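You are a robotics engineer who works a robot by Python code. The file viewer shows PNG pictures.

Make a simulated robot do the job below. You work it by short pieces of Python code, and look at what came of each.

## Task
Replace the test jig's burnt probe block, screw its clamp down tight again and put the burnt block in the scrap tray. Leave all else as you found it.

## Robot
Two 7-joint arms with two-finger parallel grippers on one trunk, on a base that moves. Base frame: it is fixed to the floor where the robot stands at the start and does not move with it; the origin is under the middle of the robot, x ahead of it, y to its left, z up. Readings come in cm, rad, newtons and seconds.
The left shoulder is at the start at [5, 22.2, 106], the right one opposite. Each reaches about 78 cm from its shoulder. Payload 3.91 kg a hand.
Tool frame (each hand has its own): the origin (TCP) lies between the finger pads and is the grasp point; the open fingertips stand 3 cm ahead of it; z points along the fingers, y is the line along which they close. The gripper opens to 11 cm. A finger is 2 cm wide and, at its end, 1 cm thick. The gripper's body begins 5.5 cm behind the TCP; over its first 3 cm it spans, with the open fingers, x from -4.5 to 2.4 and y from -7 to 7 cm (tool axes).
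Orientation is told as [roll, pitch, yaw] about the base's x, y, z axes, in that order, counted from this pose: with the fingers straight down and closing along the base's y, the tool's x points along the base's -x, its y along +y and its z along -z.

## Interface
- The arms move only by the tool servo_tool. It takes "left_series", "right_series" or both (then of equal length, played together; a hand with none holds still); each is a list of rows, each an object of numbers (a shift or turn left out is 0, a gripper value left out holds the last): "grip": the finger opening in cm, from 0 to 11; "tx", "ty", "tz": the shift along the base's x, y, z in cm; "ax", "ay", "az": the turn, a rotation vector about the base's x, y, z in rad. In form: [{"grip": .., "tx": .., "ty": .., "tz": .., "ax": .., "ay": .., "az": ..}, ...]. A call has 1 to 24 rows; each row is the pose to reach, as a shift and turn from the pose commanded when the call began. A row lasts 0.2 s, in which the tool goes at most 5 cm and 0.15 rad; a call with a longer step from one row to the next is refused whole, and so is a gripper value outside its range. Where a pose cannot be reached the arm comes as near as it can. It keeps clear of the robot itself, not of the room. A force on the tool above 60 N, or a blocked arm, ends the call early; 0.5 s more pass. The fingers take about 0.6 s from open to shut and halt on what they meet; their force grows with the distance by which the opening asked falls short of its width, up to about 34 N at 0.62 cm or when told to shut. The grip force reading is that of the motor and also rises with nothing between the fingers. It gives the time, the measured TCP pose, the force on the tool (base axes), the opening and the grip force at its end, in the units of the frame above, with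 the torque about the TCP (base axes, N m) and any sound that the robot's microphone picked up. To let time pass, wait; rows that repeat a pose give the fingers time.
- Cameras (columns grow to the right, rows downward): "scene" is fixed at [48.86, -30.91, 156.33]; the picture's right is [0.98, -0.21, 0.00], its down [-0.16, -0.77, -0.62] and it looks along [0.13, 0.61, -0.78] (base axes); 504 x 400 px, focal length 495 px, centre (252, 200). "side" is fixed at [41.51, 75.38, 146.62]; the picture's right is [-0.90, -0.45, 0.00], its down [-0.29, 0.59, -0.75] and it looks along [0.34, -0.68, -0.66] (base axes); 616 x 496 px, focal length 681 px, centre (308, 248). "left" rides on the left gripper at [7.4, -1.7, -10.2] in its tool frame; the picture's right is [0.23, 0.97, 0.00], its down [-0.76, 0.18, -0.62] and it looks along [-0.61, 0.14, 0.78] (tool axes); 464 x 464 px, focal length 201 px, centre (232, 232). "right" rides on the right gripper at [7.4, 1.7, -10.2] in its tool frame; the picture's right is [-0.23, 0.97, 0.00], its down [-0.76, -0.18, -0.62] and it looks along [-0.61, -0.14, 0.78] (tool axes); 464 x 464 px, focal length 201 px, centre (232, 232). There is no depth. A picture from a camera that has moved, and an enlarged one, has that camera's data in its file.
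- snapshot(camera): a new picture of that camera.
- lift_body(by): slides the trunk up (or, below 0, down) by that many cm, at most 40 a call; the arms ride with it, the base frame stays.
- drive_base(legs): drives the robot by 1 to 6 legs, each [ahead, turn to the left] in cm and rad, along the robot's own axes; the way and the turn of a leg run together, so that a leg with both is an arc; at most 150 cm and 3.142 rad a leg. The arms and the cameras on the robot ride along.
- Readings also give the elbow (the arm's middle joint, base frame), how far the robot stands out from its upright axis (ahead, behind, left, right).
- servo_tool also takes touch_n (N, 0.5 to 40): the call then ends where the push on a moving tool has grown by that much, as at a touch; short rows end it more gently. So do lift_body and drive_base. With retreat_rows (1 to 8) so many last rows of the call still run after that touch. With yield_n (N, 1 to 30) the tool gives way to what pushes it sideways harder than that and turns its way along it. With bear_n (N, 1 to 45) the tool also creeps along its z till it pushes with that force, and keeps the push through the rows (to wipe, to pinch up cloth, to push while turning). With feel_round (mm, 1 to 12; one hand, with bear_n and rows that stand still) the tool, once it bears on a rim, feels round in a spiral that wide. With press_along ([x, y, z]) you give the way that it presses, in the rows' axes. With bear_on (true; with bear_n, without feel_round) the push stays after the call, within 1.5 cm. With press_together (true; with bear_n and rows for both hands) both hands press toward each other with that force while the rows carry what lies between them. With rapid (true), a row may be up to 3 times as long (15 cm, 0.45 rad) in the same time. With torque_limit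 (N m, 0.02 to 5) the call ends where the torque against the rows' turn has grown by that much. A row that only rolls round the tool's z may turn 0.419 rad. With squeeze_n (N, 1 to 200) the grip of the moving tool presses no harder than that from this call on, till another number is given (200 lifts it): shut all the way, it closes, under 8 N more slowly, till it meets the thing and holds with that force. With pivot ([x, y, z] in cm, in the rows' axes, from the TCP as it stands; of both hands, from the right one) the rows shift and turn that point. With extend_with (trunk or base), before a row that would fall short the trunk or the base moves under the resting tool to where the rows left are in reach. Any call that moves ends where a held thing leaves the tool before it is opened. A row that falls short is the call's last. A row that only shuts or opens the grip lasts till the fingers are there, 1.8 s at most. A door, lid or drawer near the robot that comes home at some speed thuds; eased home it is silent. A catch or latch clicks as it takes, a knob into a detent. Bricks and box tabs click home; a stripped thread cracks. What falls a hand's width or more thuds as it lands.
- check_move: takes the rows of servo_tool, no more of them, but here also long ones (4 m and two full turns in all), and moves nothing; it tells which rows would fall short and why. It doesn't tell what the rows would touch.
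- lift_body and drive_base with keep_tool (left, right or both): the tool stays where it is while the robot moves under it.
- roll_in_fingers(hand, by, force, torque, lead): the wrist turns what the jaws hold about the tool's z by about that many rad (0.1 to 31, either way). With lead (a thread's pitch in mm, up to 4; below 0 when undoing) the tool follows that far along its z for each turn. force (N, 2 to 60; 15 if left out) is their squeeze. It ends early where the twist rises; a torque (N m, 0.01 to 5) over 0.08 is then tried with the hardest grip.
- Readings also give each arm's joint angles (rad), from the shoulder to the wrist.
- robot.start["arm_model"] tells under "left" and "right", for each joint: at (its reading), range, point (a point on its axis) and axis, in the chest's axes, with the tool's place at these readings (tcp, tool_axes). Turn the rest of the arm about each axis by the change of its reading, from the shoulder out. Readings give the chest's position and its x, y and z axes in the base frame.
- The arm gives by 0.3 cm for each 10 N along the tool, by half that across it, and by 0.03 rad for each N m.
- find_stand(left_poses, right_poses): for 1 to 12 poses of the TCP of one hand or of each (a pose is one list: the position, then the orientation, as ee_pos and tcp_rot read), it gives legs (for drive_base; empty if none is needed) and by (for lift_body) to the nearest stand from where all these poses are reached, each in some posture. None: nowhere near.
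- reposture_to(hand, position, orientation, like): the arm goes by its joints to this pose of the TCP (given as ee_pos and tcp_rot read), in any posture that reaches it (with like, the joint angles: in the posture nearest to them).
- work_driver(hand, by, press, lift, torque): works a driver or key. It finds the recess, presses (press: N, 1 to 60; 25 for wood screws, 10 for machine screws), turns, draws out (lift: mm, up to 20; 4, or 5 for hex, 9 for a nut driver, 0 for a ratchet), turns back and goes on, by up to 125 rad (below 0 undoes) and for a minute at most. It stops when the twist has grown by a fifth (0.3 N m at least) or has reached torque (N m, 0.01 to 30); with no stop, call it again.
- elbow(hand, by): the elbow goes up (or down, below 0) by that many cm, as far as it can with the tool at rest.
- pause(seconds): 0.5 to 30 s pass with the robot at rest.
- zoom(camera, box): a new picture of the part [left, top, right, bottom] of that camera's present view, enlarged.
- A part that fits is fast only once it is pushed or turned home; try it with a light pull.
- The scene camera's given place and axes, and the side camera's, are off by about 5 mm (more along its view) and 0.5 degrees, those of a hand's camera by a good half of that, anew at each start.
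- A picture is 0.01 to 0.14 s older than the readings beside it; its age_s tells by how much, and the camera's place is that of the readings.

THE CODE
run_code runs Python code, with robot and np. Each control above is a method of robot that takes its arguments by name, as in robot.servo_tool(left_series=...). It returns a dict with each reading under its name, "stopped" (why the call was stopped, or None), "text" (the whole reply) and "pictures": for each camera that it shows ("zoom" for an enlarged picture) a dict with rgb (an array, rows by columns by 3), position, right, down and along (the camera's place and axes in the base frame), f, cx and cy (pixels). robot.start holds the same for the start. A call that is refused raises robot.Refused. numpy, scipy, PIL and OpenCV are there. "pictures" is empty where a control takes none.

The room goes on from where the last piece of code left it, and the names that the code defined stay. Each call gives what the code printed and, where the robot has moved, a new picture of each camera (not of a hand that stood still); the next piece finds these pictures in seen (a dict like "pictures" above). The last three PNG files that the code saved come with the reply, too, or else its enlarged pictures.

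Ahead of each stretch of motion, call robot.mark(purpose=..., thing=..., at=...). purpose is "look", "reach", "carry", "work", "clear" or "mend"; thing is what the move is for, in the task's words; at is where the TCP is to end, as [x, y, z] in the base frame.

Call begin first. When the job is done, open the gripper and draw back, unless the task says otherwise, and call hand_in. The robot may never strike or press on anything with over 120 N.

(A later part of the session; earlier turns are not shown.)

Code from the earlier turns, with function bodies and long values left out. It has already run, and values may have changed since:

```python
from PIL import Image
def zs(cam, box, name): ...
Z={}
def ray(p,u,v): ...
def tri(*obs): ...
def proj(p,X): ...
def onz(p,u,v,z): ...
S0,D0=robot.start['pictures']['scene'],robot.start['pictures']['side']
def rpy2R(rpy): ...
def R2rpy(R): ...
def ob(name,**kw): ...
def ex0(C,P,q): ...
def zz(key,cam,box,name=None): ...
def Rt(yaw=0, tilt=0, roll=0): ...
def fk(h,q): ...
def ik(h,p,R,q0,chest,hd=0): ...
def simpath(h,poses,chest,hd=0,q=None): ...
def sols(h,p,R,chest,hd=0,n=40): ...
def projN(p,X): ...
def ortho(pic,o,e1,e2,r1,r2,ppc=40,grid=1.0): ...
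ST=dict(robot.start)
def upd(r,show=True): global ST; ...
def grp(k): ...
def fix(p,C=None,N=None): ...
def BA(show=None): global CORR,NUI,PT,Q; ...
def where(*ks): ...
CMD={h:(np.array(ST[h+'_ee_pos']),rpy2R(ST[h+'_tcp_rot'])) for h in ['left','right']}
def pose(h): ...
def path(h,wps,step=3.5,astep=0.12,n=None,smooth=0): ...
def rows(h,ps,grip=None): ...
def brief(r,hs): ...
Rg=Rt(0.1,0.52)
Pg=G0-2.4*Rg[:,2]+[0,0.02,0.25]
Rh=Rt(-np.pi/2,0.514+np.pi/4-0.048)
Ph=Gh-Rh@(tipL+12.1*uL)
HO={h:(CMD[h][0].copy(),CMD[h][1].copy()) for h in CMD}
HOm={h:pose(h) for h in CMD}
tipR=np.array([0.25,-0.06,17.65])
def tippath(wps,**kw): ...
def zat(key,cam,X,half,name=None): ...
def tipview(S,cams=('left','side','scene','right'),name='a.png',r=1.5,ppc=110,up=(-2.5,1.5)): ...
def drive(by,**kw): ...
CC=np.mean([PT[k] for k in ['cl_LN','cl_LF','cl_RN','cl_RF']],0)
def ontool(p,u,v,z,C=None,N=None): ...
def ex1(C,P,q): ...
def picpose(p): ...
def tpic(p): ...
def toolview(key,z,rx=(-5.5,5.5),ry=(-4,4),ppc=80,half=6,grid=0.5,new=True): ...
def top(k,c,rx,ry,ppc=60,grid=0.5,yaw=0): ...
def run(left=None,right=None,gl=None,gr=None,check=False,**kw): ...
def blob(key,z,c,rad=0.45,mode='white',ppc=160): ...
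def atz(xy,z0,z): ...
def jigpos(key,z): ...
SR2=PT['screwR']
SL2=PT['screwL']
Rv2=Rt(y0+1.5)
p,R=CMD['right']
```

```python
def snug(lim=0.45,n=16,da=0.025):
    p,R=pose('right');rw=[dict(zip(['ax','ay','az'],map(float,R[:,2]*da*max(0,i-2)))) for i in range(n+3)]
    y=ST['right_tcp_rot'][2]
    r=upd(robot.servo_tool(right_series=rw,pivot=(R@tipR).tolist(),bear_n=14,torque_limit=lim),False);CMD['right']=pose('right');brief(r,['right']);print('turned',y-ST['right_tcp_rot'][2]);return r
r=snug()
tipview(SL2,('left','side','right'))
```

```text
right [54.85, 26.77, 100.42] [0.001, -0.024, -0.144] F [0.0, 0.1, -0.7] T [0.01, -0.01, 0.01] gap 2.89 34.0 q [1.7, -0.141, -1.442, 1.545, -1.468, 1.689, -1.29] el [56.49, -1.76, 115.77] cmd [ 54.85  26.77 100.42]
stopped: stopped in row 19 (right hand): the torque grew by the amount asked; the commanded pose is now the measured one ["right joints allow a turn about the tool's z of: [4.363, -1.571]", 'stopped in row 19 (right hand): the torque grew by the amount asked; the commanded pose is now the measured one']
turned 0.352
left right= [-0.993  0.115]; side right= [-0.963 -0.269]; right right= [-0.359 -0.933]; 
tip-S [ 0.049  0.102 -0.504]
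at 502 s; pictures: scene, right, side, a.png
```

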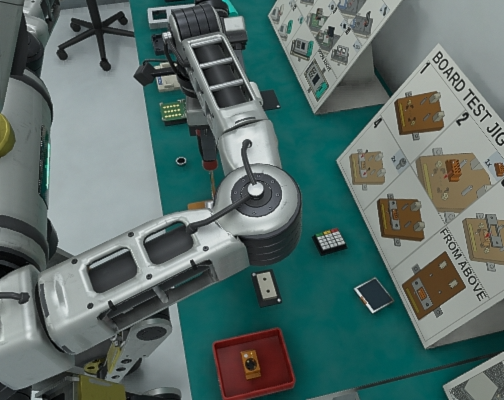

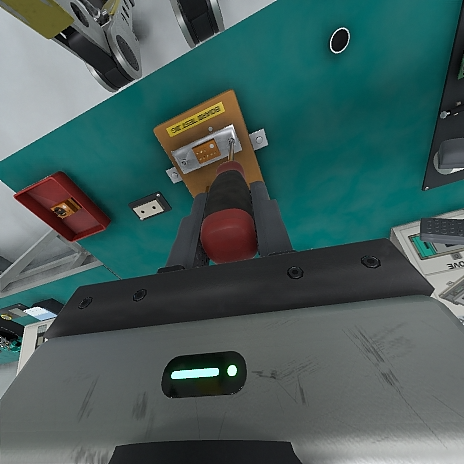

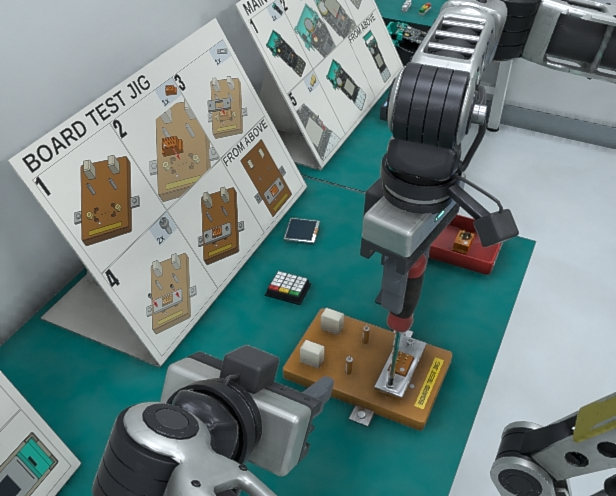

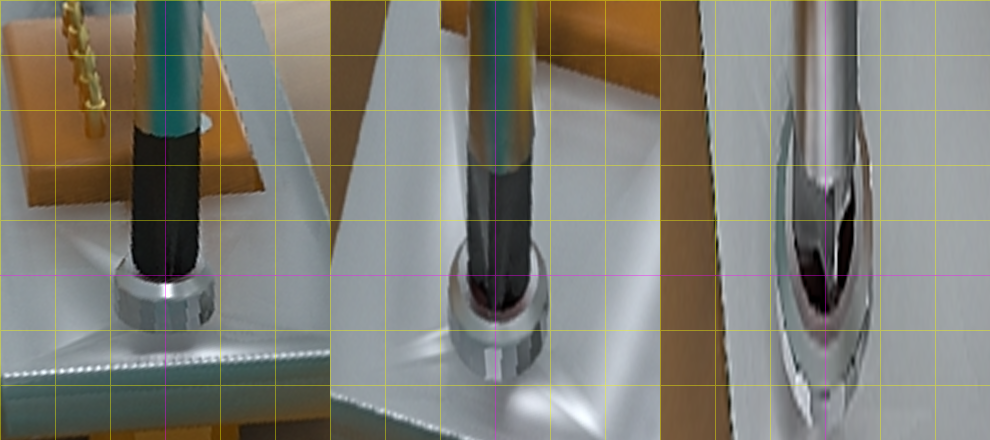

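```python
p,R=CMD['right'];tp=p+R@tipR;y0=ST['right_tcp_rot'][2]
Rv3=Rt(y0)
ps=tippath([(tp+[0,0,1.9],R,0.65),(SR2+[0,0,1.6],Rv3,1.8),(SR2+[0,0.03,0.8],Rv3,0.5)],astep=0.14)
robot.mark(purpose='reach',thing='right clamp screw',at=ps[-1][0].tolist())
run(right=ps)
tipview(SL2,('left','side','scene'),'b.png');tipview(SR2,('left','side','scene','right'))
```

```text
right [55.25, 19.44, 101.8] [-0.004, 0.001, -0.145] F [0.0, 0.3, -1.5] T [0.04, -0.01, 0.04] gap 2.89 34.1 q [1.691, 0.093, -1.396, 1.766, -1.415, 1.73, -1.293] el [57.08, -8.83, 115.94] cmd [ 55.327  19.614 101.717]
stopped: None ["right joints allow a turn about the tool's z of: [5.236, -1.571]"]
left right= [-0.993  0.116]; side right= [-0.963 -0.269]; scene right= [ 0.995 -0.099]; 
tip-S [ 0.    -7.251  0.877]
left right= [-0.996  0.09 ]; side right= [-0.971 -0.239]; scene right= [ 0.993 -0.114]; right right= [-0.366 -0.931]; 
tip-S [-0.104 -0.211  0.884]
at 504 s; pictures: scene, right, side, b.png, a.png
```

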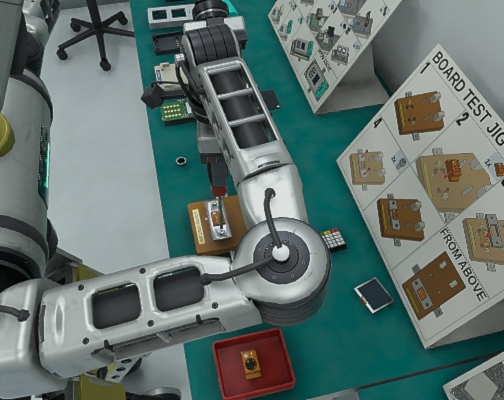

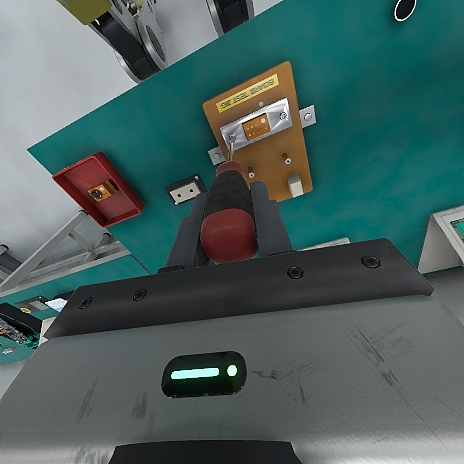

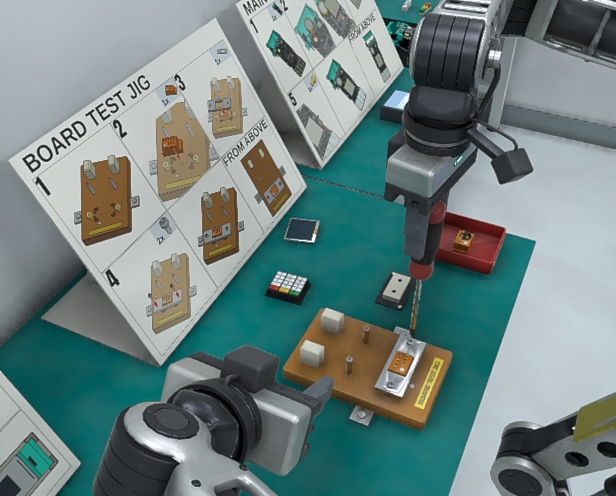

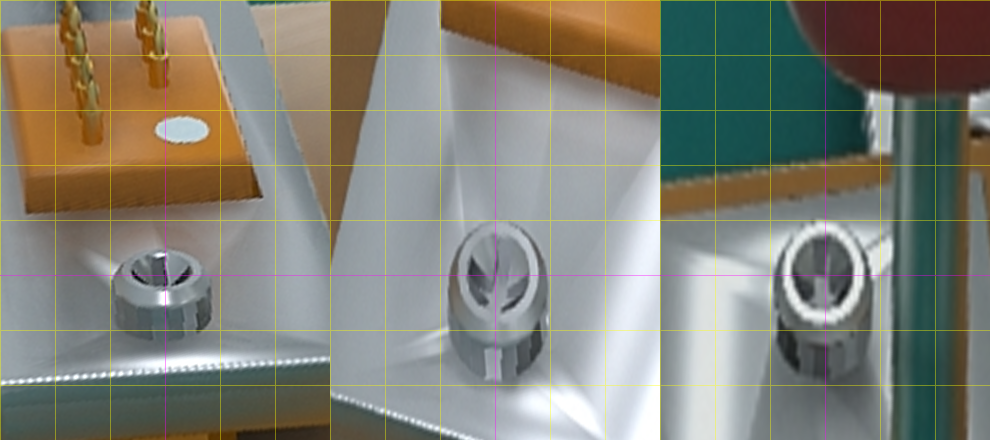

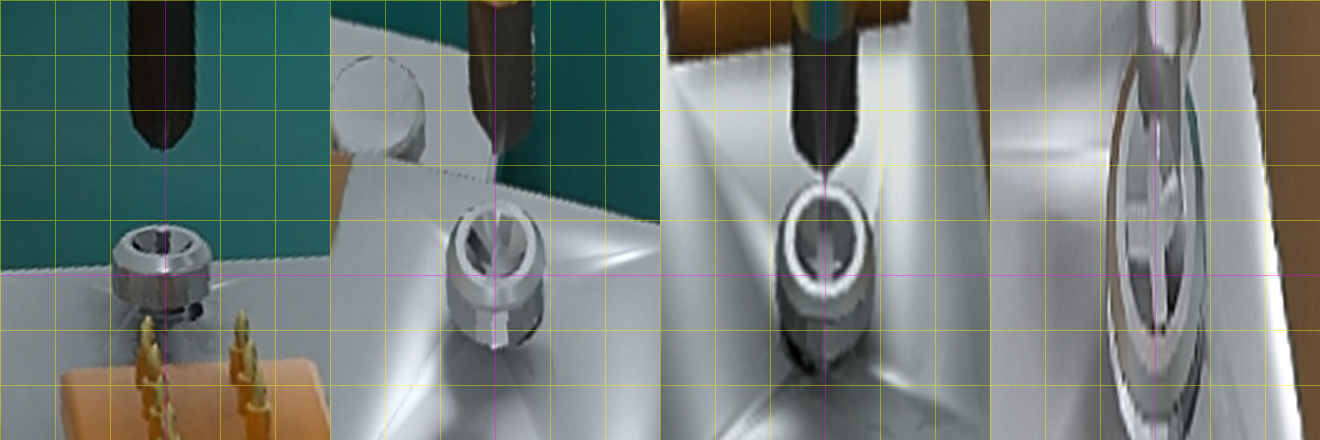

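```python
robot.mark(purpose='work',thing='right clamp screw',at=(SR2-Rv3@tipR).tolist())
r=drive(32,press=10,lift=4)
tipview(SR2,('left','side','scene','right'))
```

```text
right [55.01, 19.72, 101.18] [0.001, -0.018, 2.478] F [0.3, 0.2, -1.5] T [-0.01, 0.0, 0.01] gap 2.89 34.3 q [1.852, 0.112, -1.569, 1.775, -1.276, 1.534, 2.332] el [56.36, -9.31, 120.16] cmd [ 55.01  19.72 101.18]
stopped: None ['turned: 8.43']
left right= [-0.996  0.09 ]; side right= [-0.971 -0.239]; scene right= [ 0.993 -0.114]; right right= [0.79  0.613]; 
tip-S [-0.088  0.234  0.261]
at 561 s; pictures: scene, right, side, a.png
```

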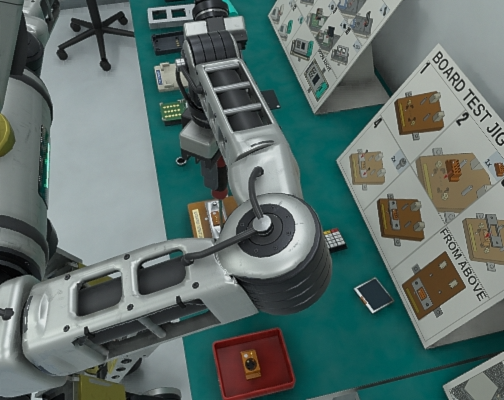

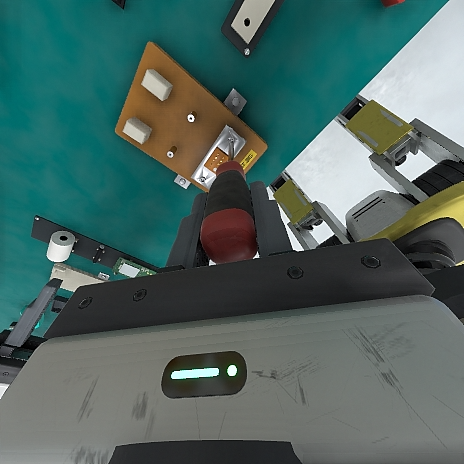

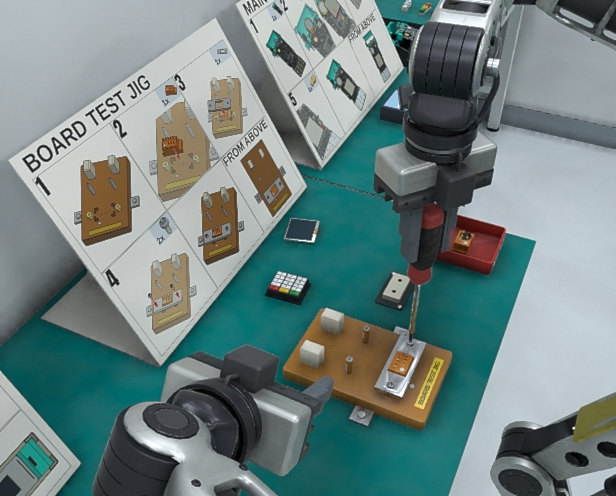

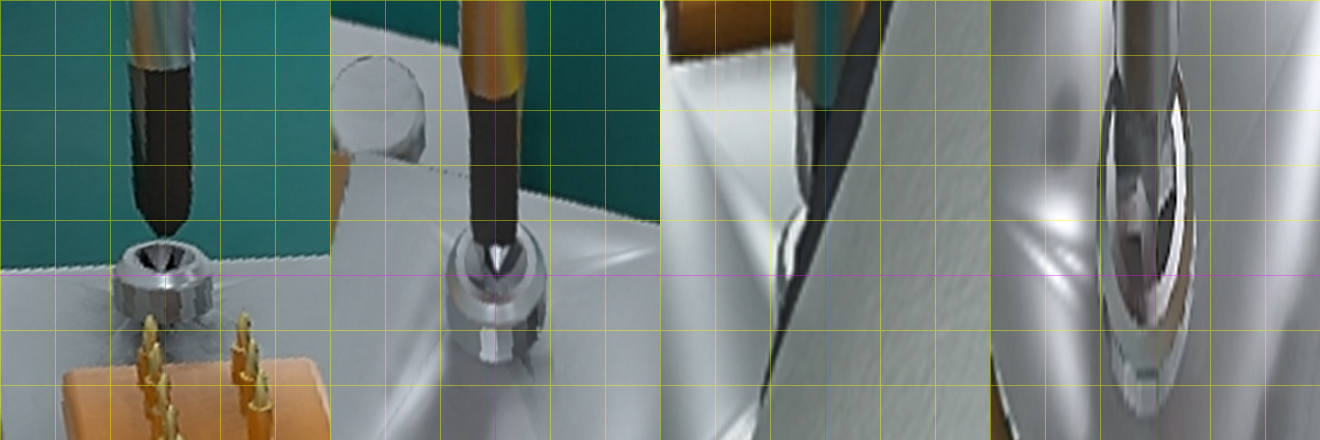

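```python
r=drive(20,press=10,lift=4)
tipview(SR2,('left','side','scene','right'))
```

```text
right [55.12, 19.63, 100.57] [-0.004, -0.015, -0.801] F [-0.2, 0.9, -0.2] T [-0.04, 0.0, -0.03] gap 2.89 33.5 q [1.707, 0.087, -1.449, 1.777, -1.417, 1.688, -0.627] el [57.05, -8.51, 115.92] cmd [ 55.12  19.63 100.57]
stopped: the twist has grown ['turned: 9.652', 'stopped: the twist has grown']
left right= [-0.996  0.09 ]; side right= [-0.971 -0.239]; scene right= [ 0.993 -0.114]; right right= [-0.855 -0.518]; 
tip-S [-0.034 -0.032 -0.348]
at 597 s; pictures: scene, right, side, a.png
```

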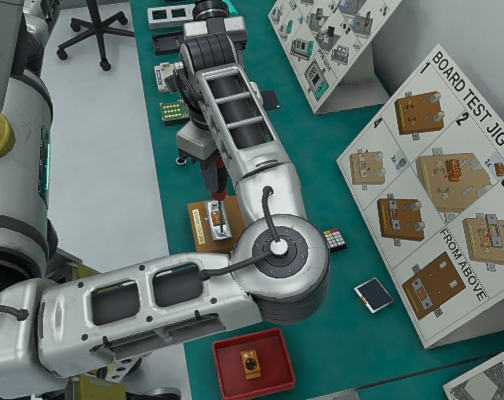

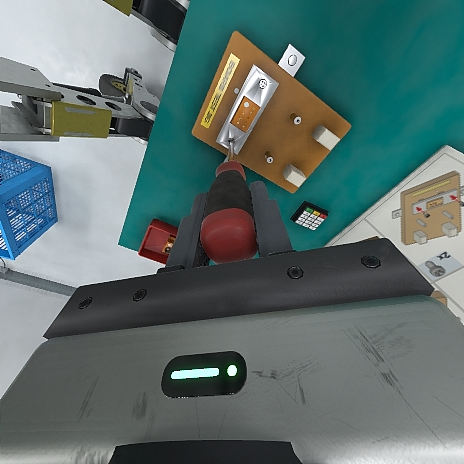

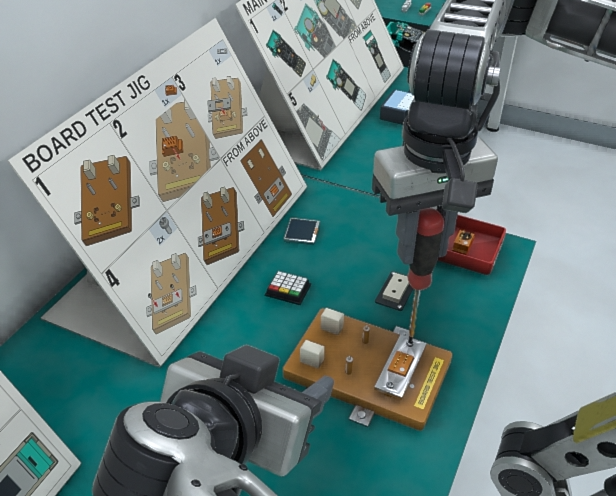

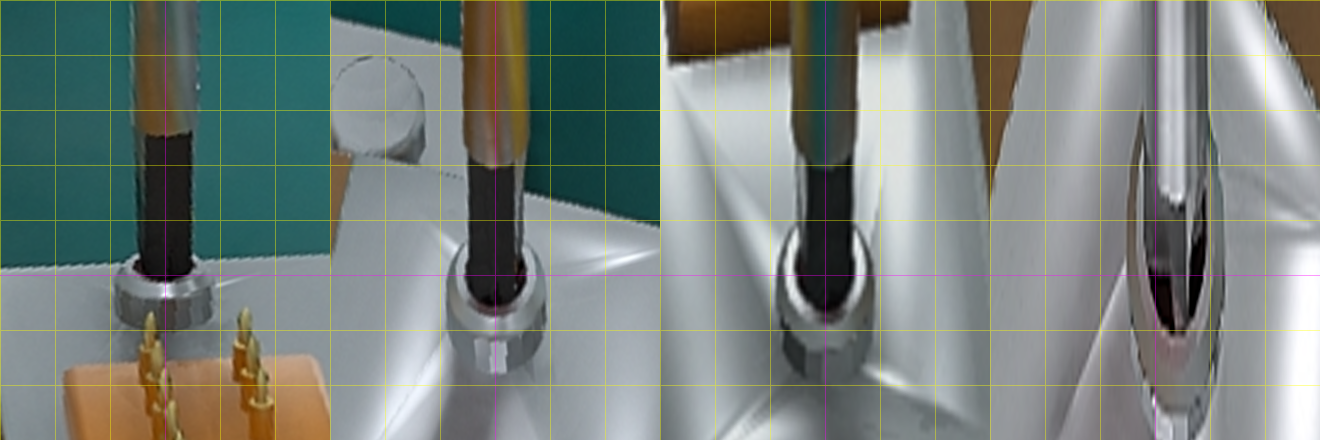

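```python
r=snug(n=21)
tipview(SR2,('left','side','scene','right'))
```

```text
right [55.04, 19.64, 100.47] [0.009, -0.021, -1.091] F [0.0, -1.1, 0.0] T [0.0, -0.03, 0.03] gap 2.89 34.5 q [1.721, 0.089, -1.461, 1.789, -1.412, 1.674, -0.328] el [57.04, -8.55, 116.62] cmd [ 55.04  19.64 100.47]
stopped: stopped in row 17 (right hand): the torque grew by the amount asked; the commanded pose is now the measured one ["right joints allow a turn about the tool's z of: [4.189, -2.618]", 'stopped in row 17 (right hand): the torque grew by the amount asked; the commanded pose is now the measured one']
turned 0.2899999999999999
left right= [-0.996  0.09 ]; side right= [-0.971 -0.239]; scene right= [ 0.993 -0.114]; right right= [-0.963 -0.269]; 
tip-S [ 0.113  0.018 -0.448]
at 601 s; pictures: scene, right, side, a.png
```

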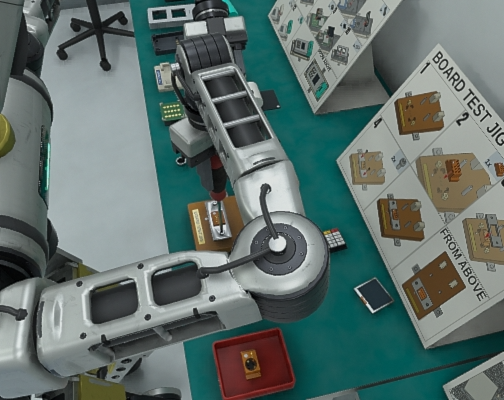

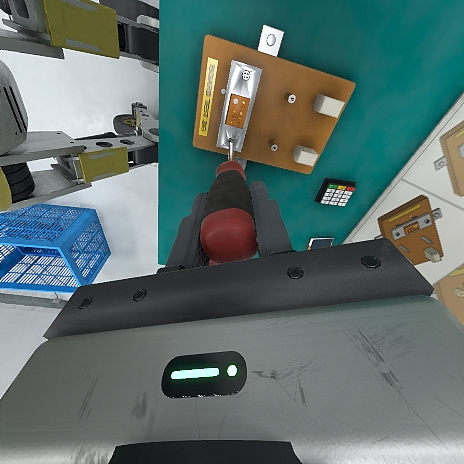

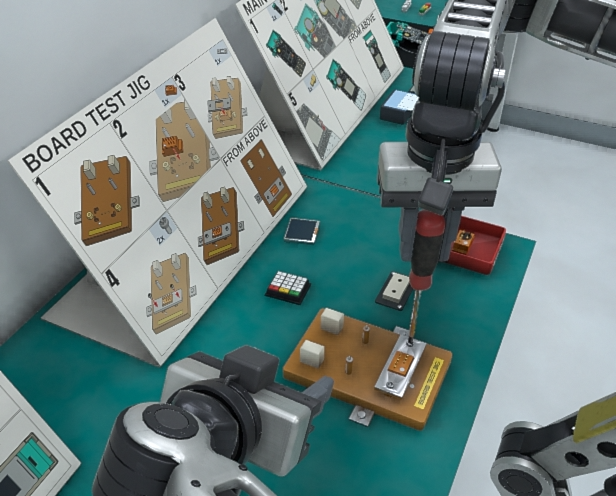

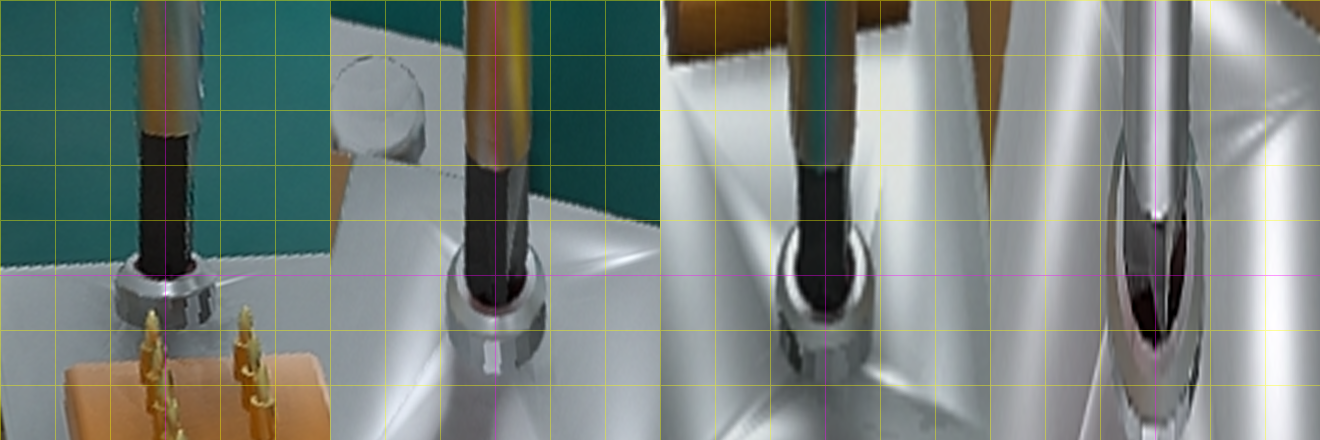

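```python
p,R=CMD['right'];tp=p+R@tipR
hp,hR=HO['right']
ps=tippath([(tp+[0,0,1.0],R,0.5),(tp+[0,0,3.2],R,1.2),(hp+hR@tipR,hR)],step=2.6,astep=0.13)
robot.mark(purpose='carry',thing='screwdriver',at=hp.tolist())
run(right=ps)
pR,RR=pose('right');print(pR-HOm['right'][0])
zz('d30','side',[280,230,420,420]);zz('r30','right',[10,55,150,195]);zz('s30','scene',[185,192,269,258]);zz('d31','side',[350,318,452,400])
Image.fromarray(np.hstack([Z['d7']['rgb'],Z['d30']['rgb']])).save('a.png')
Image.fromarray(np.hstack([Z['r8']['rgb'],Z['r30']['rgb']])).save('b.png')
Image.fromarray(np.hstack([Z['d_jig']['rgb'],Z['d31']['rgb']])).save('c.png')
```

```text
right [59.97, 25.4, 101.93] [0.782, -0.093, 0.077] F [-0.3, -0.7, -0.5] T [-0.02, 0.0, -0.01] gap 2.89 34.1 q [1.398, 0.319, -1.272, 1.864, -1.63, 1.065, -1.744] el [56.25, -15.64, 107.62] cmd [ 59.94   25.429 102.019]
stopped: None ["right joints allow a turn about the tool's z of: [4.712, -1.222]"]
[-0.15 -0.1  -0.06]
at 605 s; pictures: scene, right, side, a.png, b.png, c.png
```

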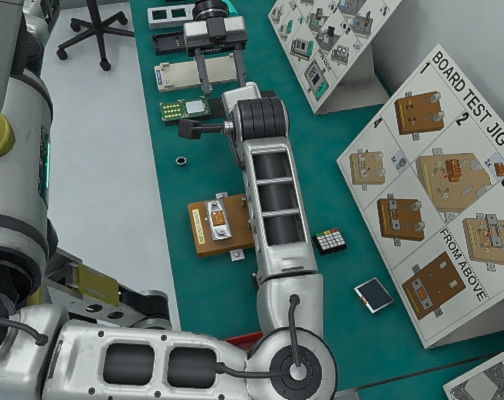

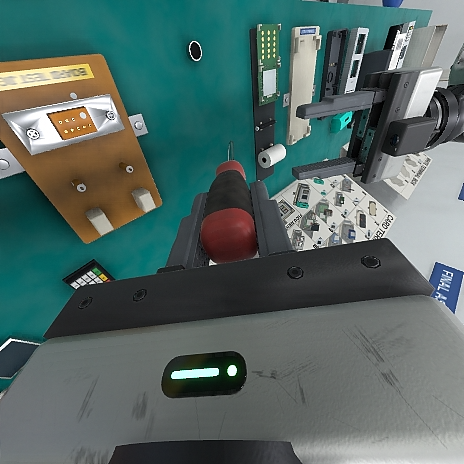

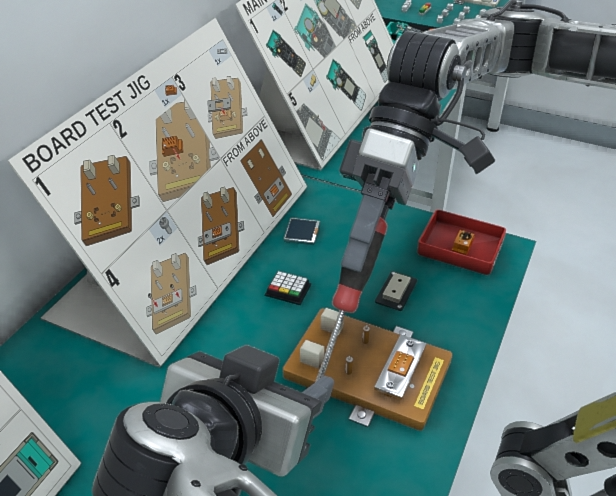

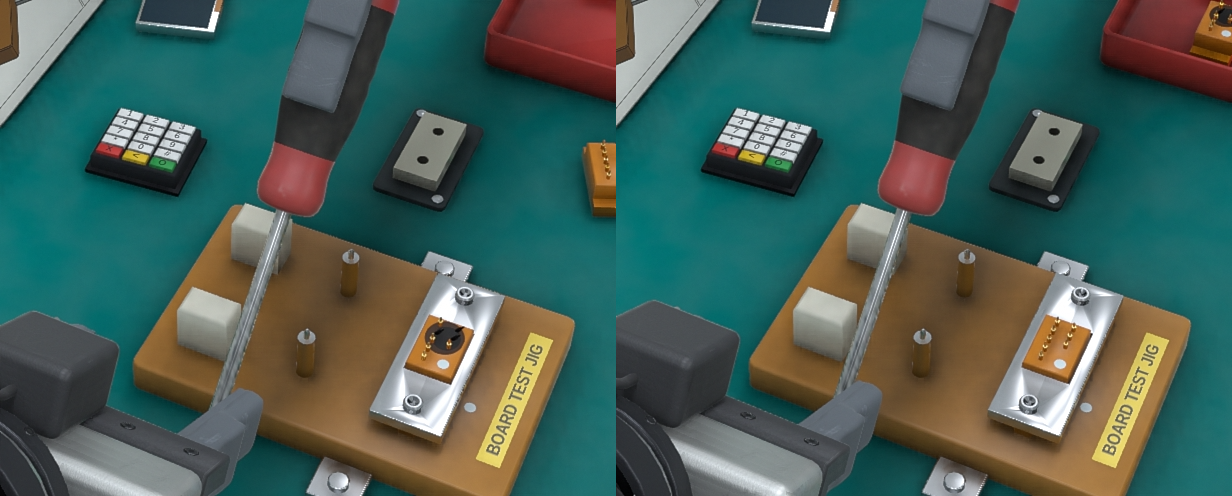

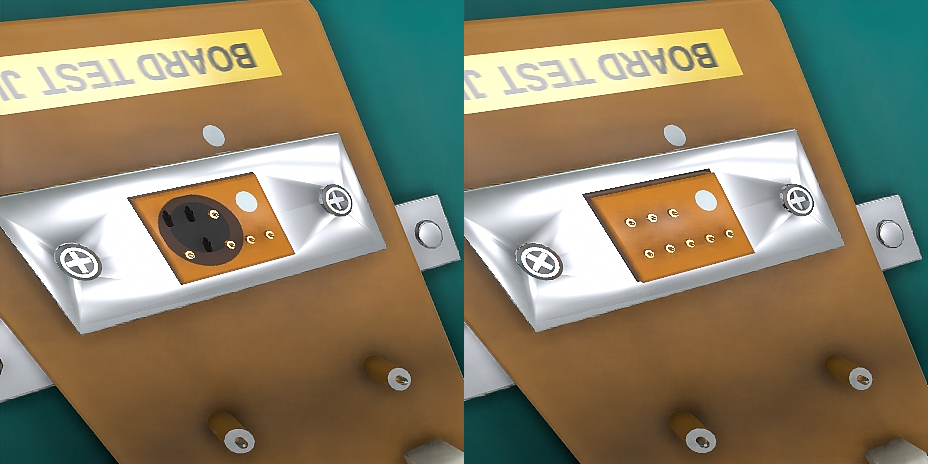

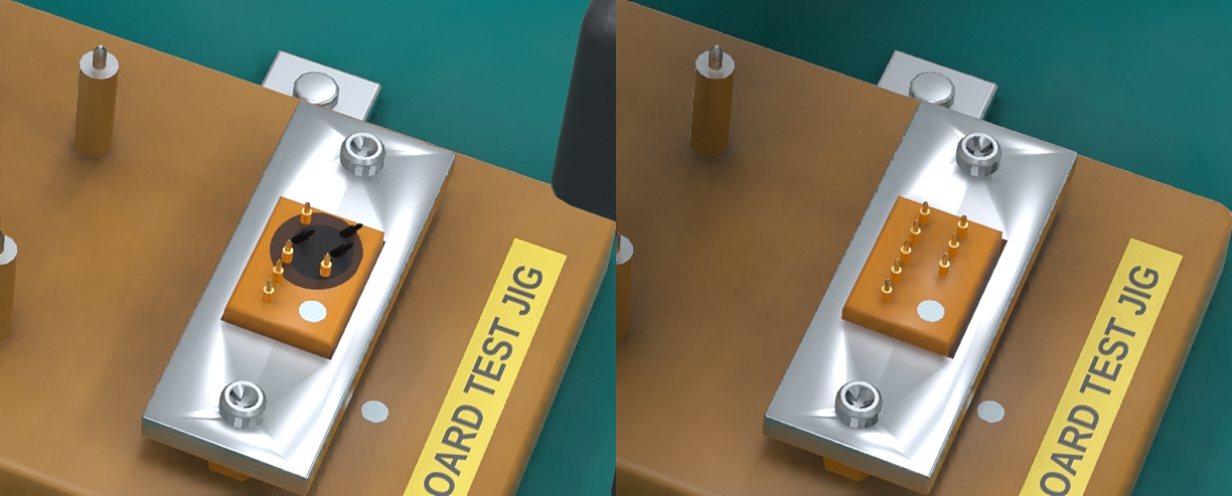

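```python
Ph2=Ph+[-0.08,0,0]
robot.mark(purpose='reach',thing='screwdriver',at=Ph2.tolist())
run(left=path('left',[(Ph2-5*Rh[:,2],Rh,3),(Ph2,Rh,1.7)]),gl=5.0)
zz('l31','left',[170,130,310,270]);zz('d32','side',[305,180,425,320])
Image.fromarray(np.hstack([Z['l4']['rgb'],Z['l31']['rgb']])).save('a.png');Image.fromarray(np.hstack([Z['d6']['rgb'],Z['d32']['rgb']])).save('b.png')
```

```text
left [59.97, 31.23, 99.0] [0.009, -1.247, -1.574] F [-0.3, 0.0, 0.4] T [0.02, 0.02, 0.0] gap 5.05 0.0 q [1.03, 1.311, -1.187, 1.963, 2.623, -0.949, -1.436] el [35.47, 64.66, 107.83] cmd [59.892 31.503 98.972]
stopped: None ["left joints allow a turn about the tool's z of: [2.094, -4.538]"]
at 606 s; pictures: scene, left, side, a.png, b.png
```

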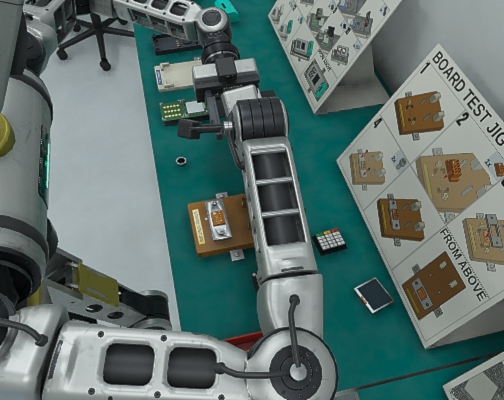

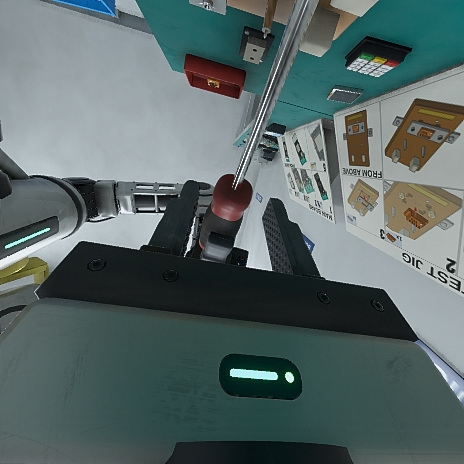

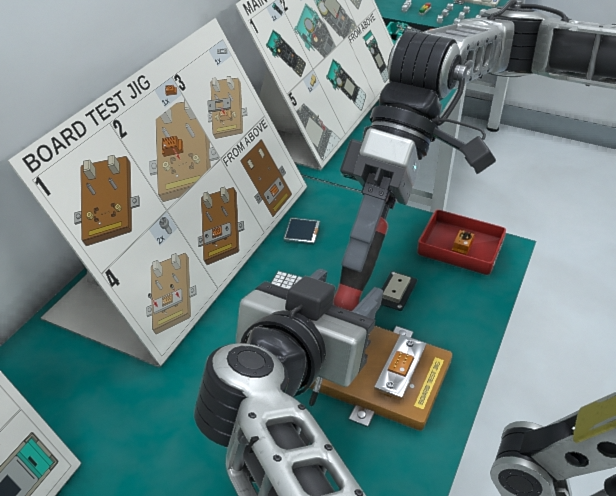

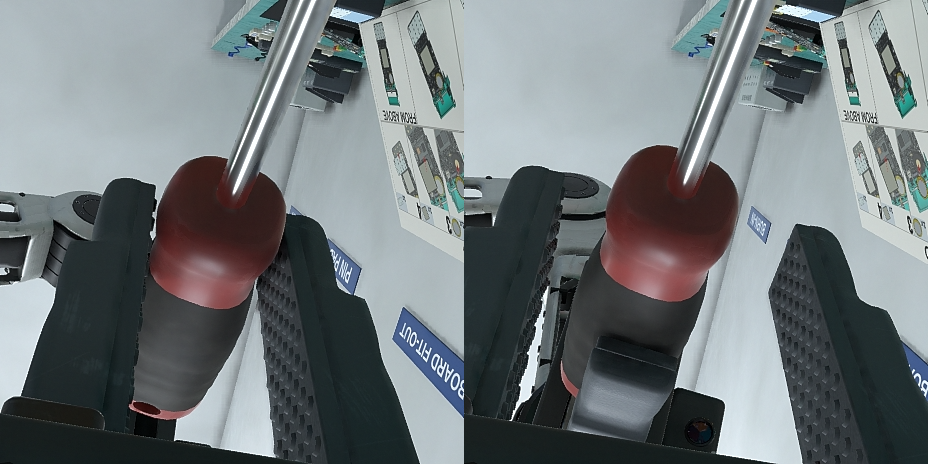

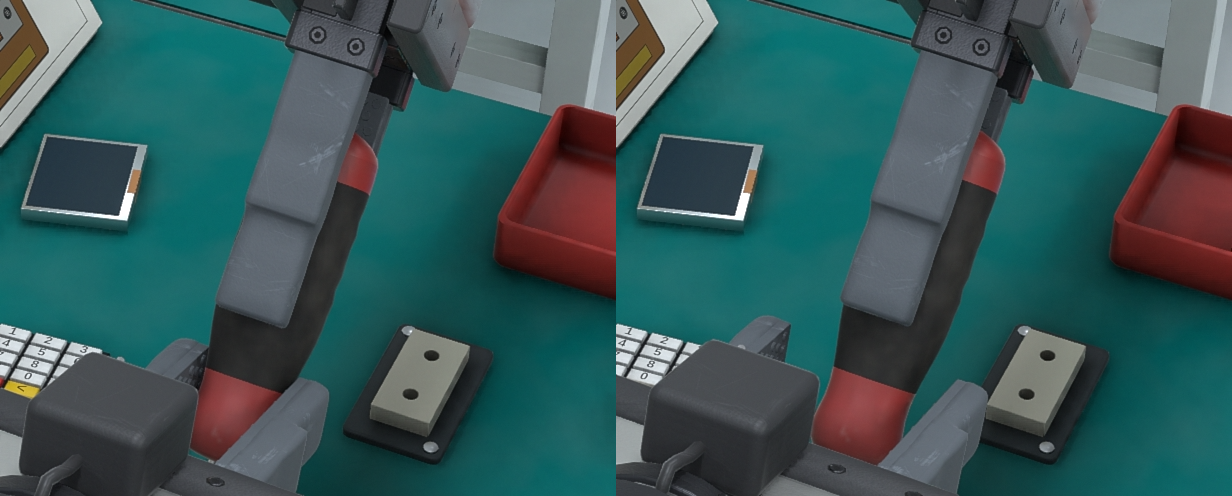

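```python
p=Ph2+[-0.25,0.15,0.1]
run(left=[(p,Rh),(p,Rh)],gl=[4.0,0],squeeze_n=200)
assert 2.3<ST['left_finger_gap']<3.0
REST=np.array([54,6,110.])
robot.mark(purpose='clear',thing='screwdriver',at=REST.tolist())
run(right=[CMD['right']],gr=5.5)
run(right=path('right',[(hp-9*hR[:,2],hR,2.5),(REST,Rt(0,0,0.2))],step=3.5))
zz('l33','left',[170,130,310,270]);zz('d33','side',[305,205,425,320]);zz('l34','left',[200,0,400,200])
Image.fromarray(np.hstack([Z['l4']['rgb'],Z['l33']['rgb']])).save('a.png');Image.fromarray(np.hstack([Z['d4']['rgb'],Z['d33']['rgb']])).save('b.png')
```

```text
left [59.69, 31.4, 99.23] [0.004, -1.249, -1.569] F [-2.4, -1.4, 0.9] T [-0.02, 0.01, -0.04] gap 2.69 33.7 q [1.026, 1.321, -1.185, 1.972, 2.627, -0.951, -1.44] el [35.09, 64.48, 108.09] cmd [59.642 31.653 99.072]
stopped: None ["left joints allow a turn about the tool's z of: [1.571, -4.538]"]
right [59.96, 25.42, 101.93] [0.78, -0.093, 0.072] F [-0.5, 0.3, 0.2] T [-0.02, -0.04, 0.0] gap 5.51 0.0 q [1.4, 0.319, -1.274, 1.868, -1.637, 1.063, -1.738] el [56.25, -15.64, 107.62] cmd [ 59.94   25.429 102.019]
stopped: None ['left_mean force: [-0.86, -0.32, 0.38]', 'right_mean force: [0.86, 0.83, -0.03]', "right joints allow a turn about the tool's z of: [4.712, -1.222]"]
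right [53.91, 5.79, 110.13] [0.199, 0.0, 0.002] F [-0.1, -0.5, 0.4] T [0.03, -0.01, 0.02] gap 5.51 0.1 q [1.772, 0.644, -1.164, 2.093, -1.145, 1.731, -1.573] el [52.02, -24.56, 117.6] cmd [ 54.   6. 110.]
stopped: None ["right joints allow a turn about the tool's z of: [5.411, -1.396]"]
at 610 s; pictures: scene, right, left, side, a.png, b.png
```

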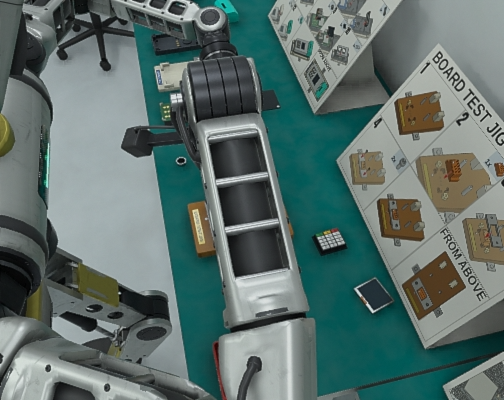

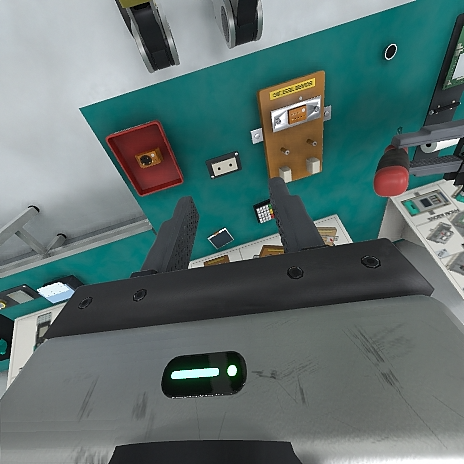

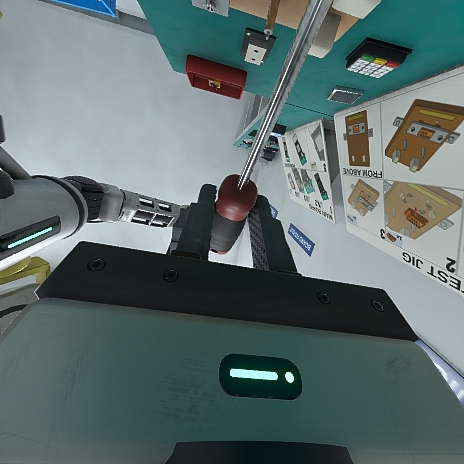

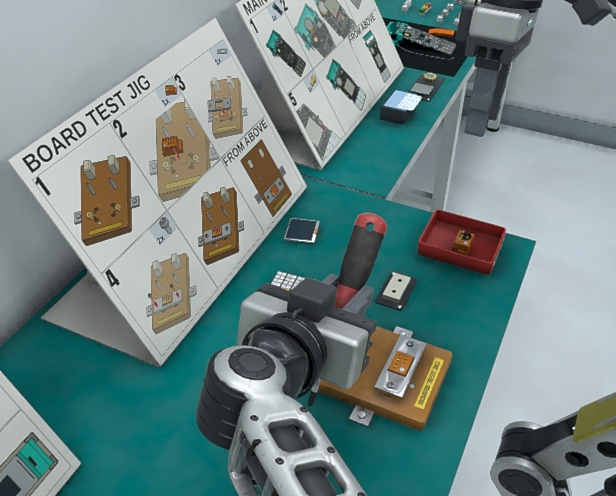

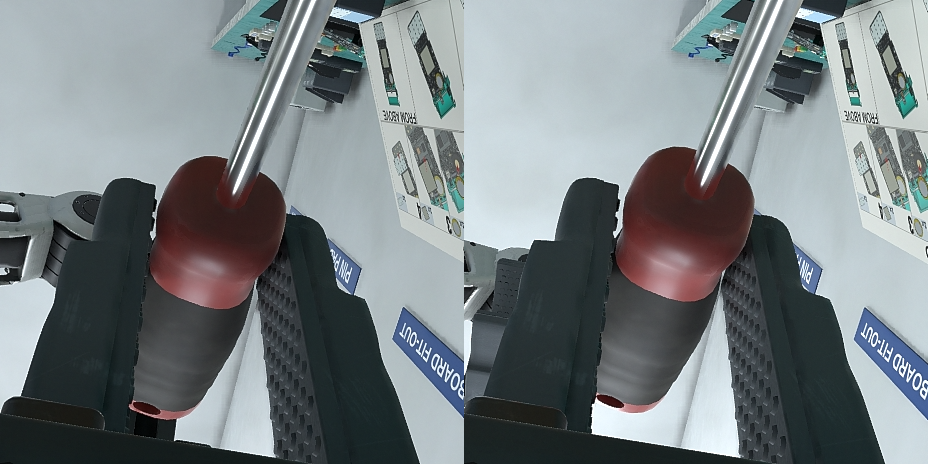

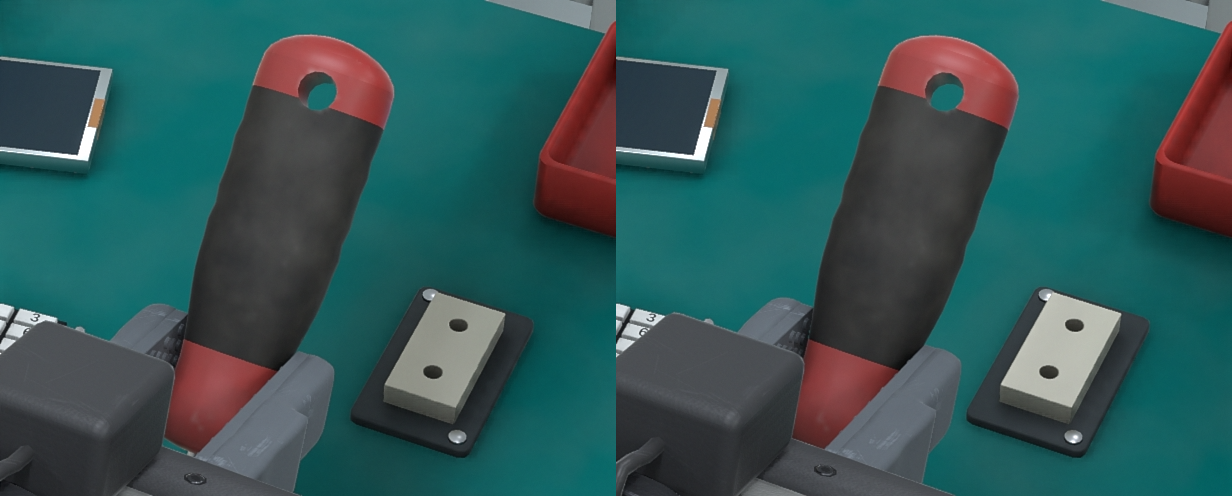

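```python
robot.mark(purpose='carry',thing='screwdriver',at=Pg.tolist())
ps=path('left',[([74,39,94],Rg),(Pg+[-1.5,-0.1,4],Rg),(Pg+[0,0,1.0],Rg,1.5)],step=3.6,astep=0.125,smooth=1)
t=robot.check_move(left_series=rows('left',ps))['text'];print(t,len(ps));assert t.startswith('every')
r=run(left=ps)
if not r['stopped']: r=run(left=path('left',[(Pg+[0,0,-0.4],Rg)],step=0.2),touch_n=3)
zz('d35','side',[25,325,205,440]);Image.fromarray(np.hstack([Z['d_drv']['rgb'],Z['d35']['rgb']])).save('a.png')
```

```text
every row is in reach 20
left [85.84, 40.09, 84.45] [0.004, -0.517, 0.096] F [-0.2, -0.3, -0.3] T [-0.01, 0.02, -0.05] gap 2.69 33.8 q [1.321, 0.637, -1.518, 1.196, 1.052, -1.019, 0.787] el [51.64, 52.44, 106.3] cmd [85.765 40.26  84.32 ]
stopped: None ["left joints allow a turn about the tool's z of: [3.84, -3.316]"]
left [85.84, 40.07, 83.6] [0.004, -0.519, 0.096] F [-0.2, -0.7, 0.5] T [0.01, -0.01, -0.03] gap 2.69 34.0 q [1.302, 0.63, -1.517, 1.182, 1.042, -1.002, 0.785] el [51.19, 52.45, 105.23] cmd [85.765 40.26  83.6  ]
stopped: stopped in row 8 (left hand): the force on the tool changed by as much as was asked; the commanded pose now lies on the row's line, as far along as the tool got ["left joints allow a turn about the tool's z of: [3.84, -3.316]", "stopped in row 8 (left hand): the force on the tool changed by as much as was asked; the commanded pose now lies on the row's line, as far along as the tool got"]
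at 616 s; pictures: scene, left, side, a.png
```

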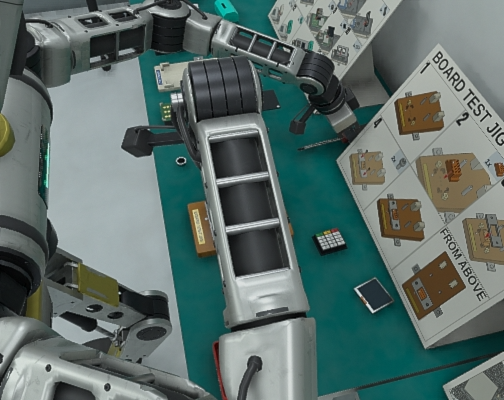

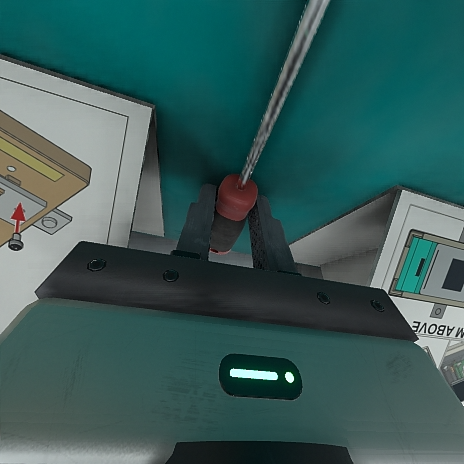

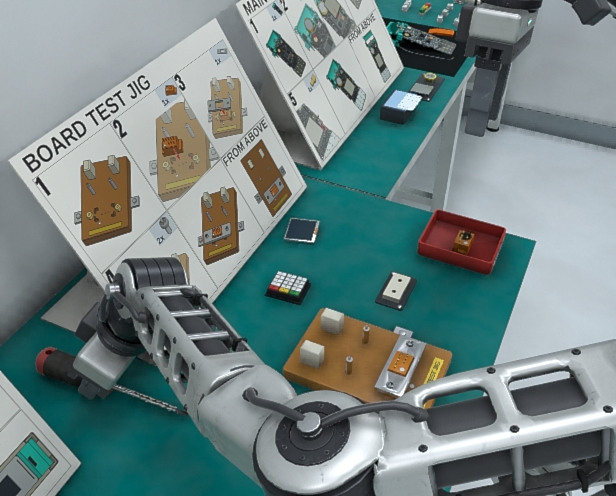

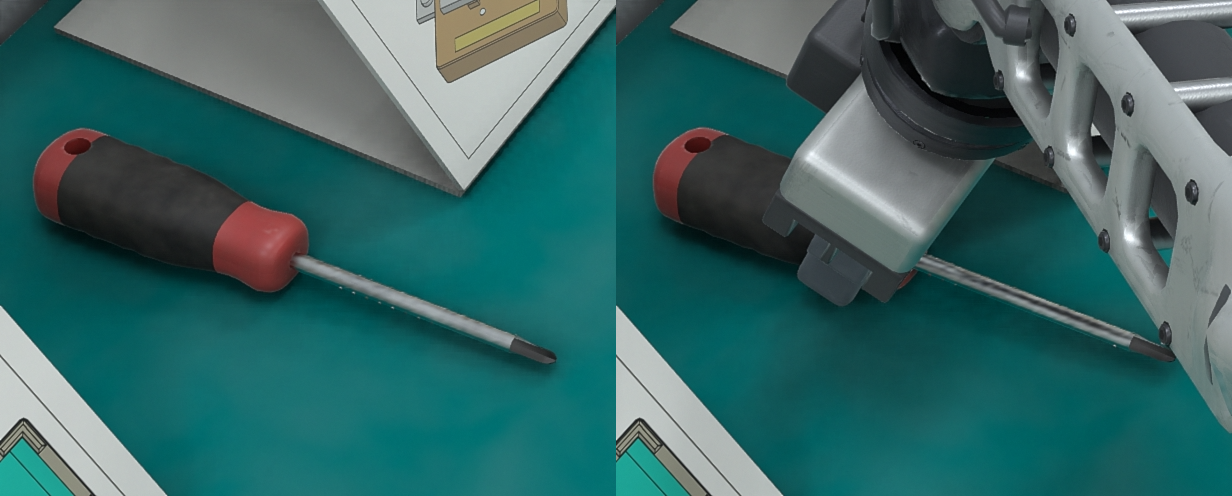

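```python
END=np.array([64,47,103.])
robot.mark(purpose='clear',thing='screwdriver',at=END.tolist())
run(left=[CMD['left']],gl=5.0)
p=CMD['left'][0]
ps=path('left',[(p-8*Rg[:,2],Rg,2.5),(END,Rt(0,0.25))],step=3.8)
run(left=ps,gl=[5.0]*4+[9.0]*(len(ps)-4))
zz('d36','side',[25,325,205,440]);zz('s36','scene',[290,105,374,171]);Image.fromarray(np.hstack([Z['s_drv']['rgb'],Z['s36']['rgb']])).save('a.png')
zat('r36','right',CC,6);zat('r37','right',[55.5,-4.4,81],7);Image.fromarray(np.hstack([Z['r36']['rgb'],Z['r37']['rgb']])).save('b.png')
Image.fromarray(np.hstack([S0['rgb'],robot.snapshot(camera='scene')['pictures']['scene']['rgb']])).save('c.png')
```

```text
left [85.83, 40.08, 83.6] [0.004, -0.519, 0.096] F [0.0, 0.3, 0.9] T [0.03, 0.02, 0.0] gap 5.03 0.1 q [1.302, 0.632, -1.517, 1.183, 1.042, -1.002, 0.785] el [51.19, 52.45, 105.23] cmd [85.765 40.26  83.6  ]
stopped: None ['left_mean force: [-0.27, -0.23, -0.06]', 'right_mean force: [0.4, 0.15, -0.17]', "left joints allow a turn about the tool's z of: [3.84, -3.316]"]
left [63.97, 46.83, 102.94] [0.008, -0.249, -0.004] F [0.6, 1.0, -0.2] T [-0.02, -0.03, -0.04] gap 8.99 0.1 q [1.628, 1.262, -1.306, 1.995, 1.546, -1.674, 0.71] el [37.71, 63.76, 112.98] cmd [ 64.  47. 103.]
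stopped: None ["left joints allow a turn about the tool's z of: [3.665, -2.269]"]
at 619 s; pictures: scene, left, side, a.png, b.png, c.png
```

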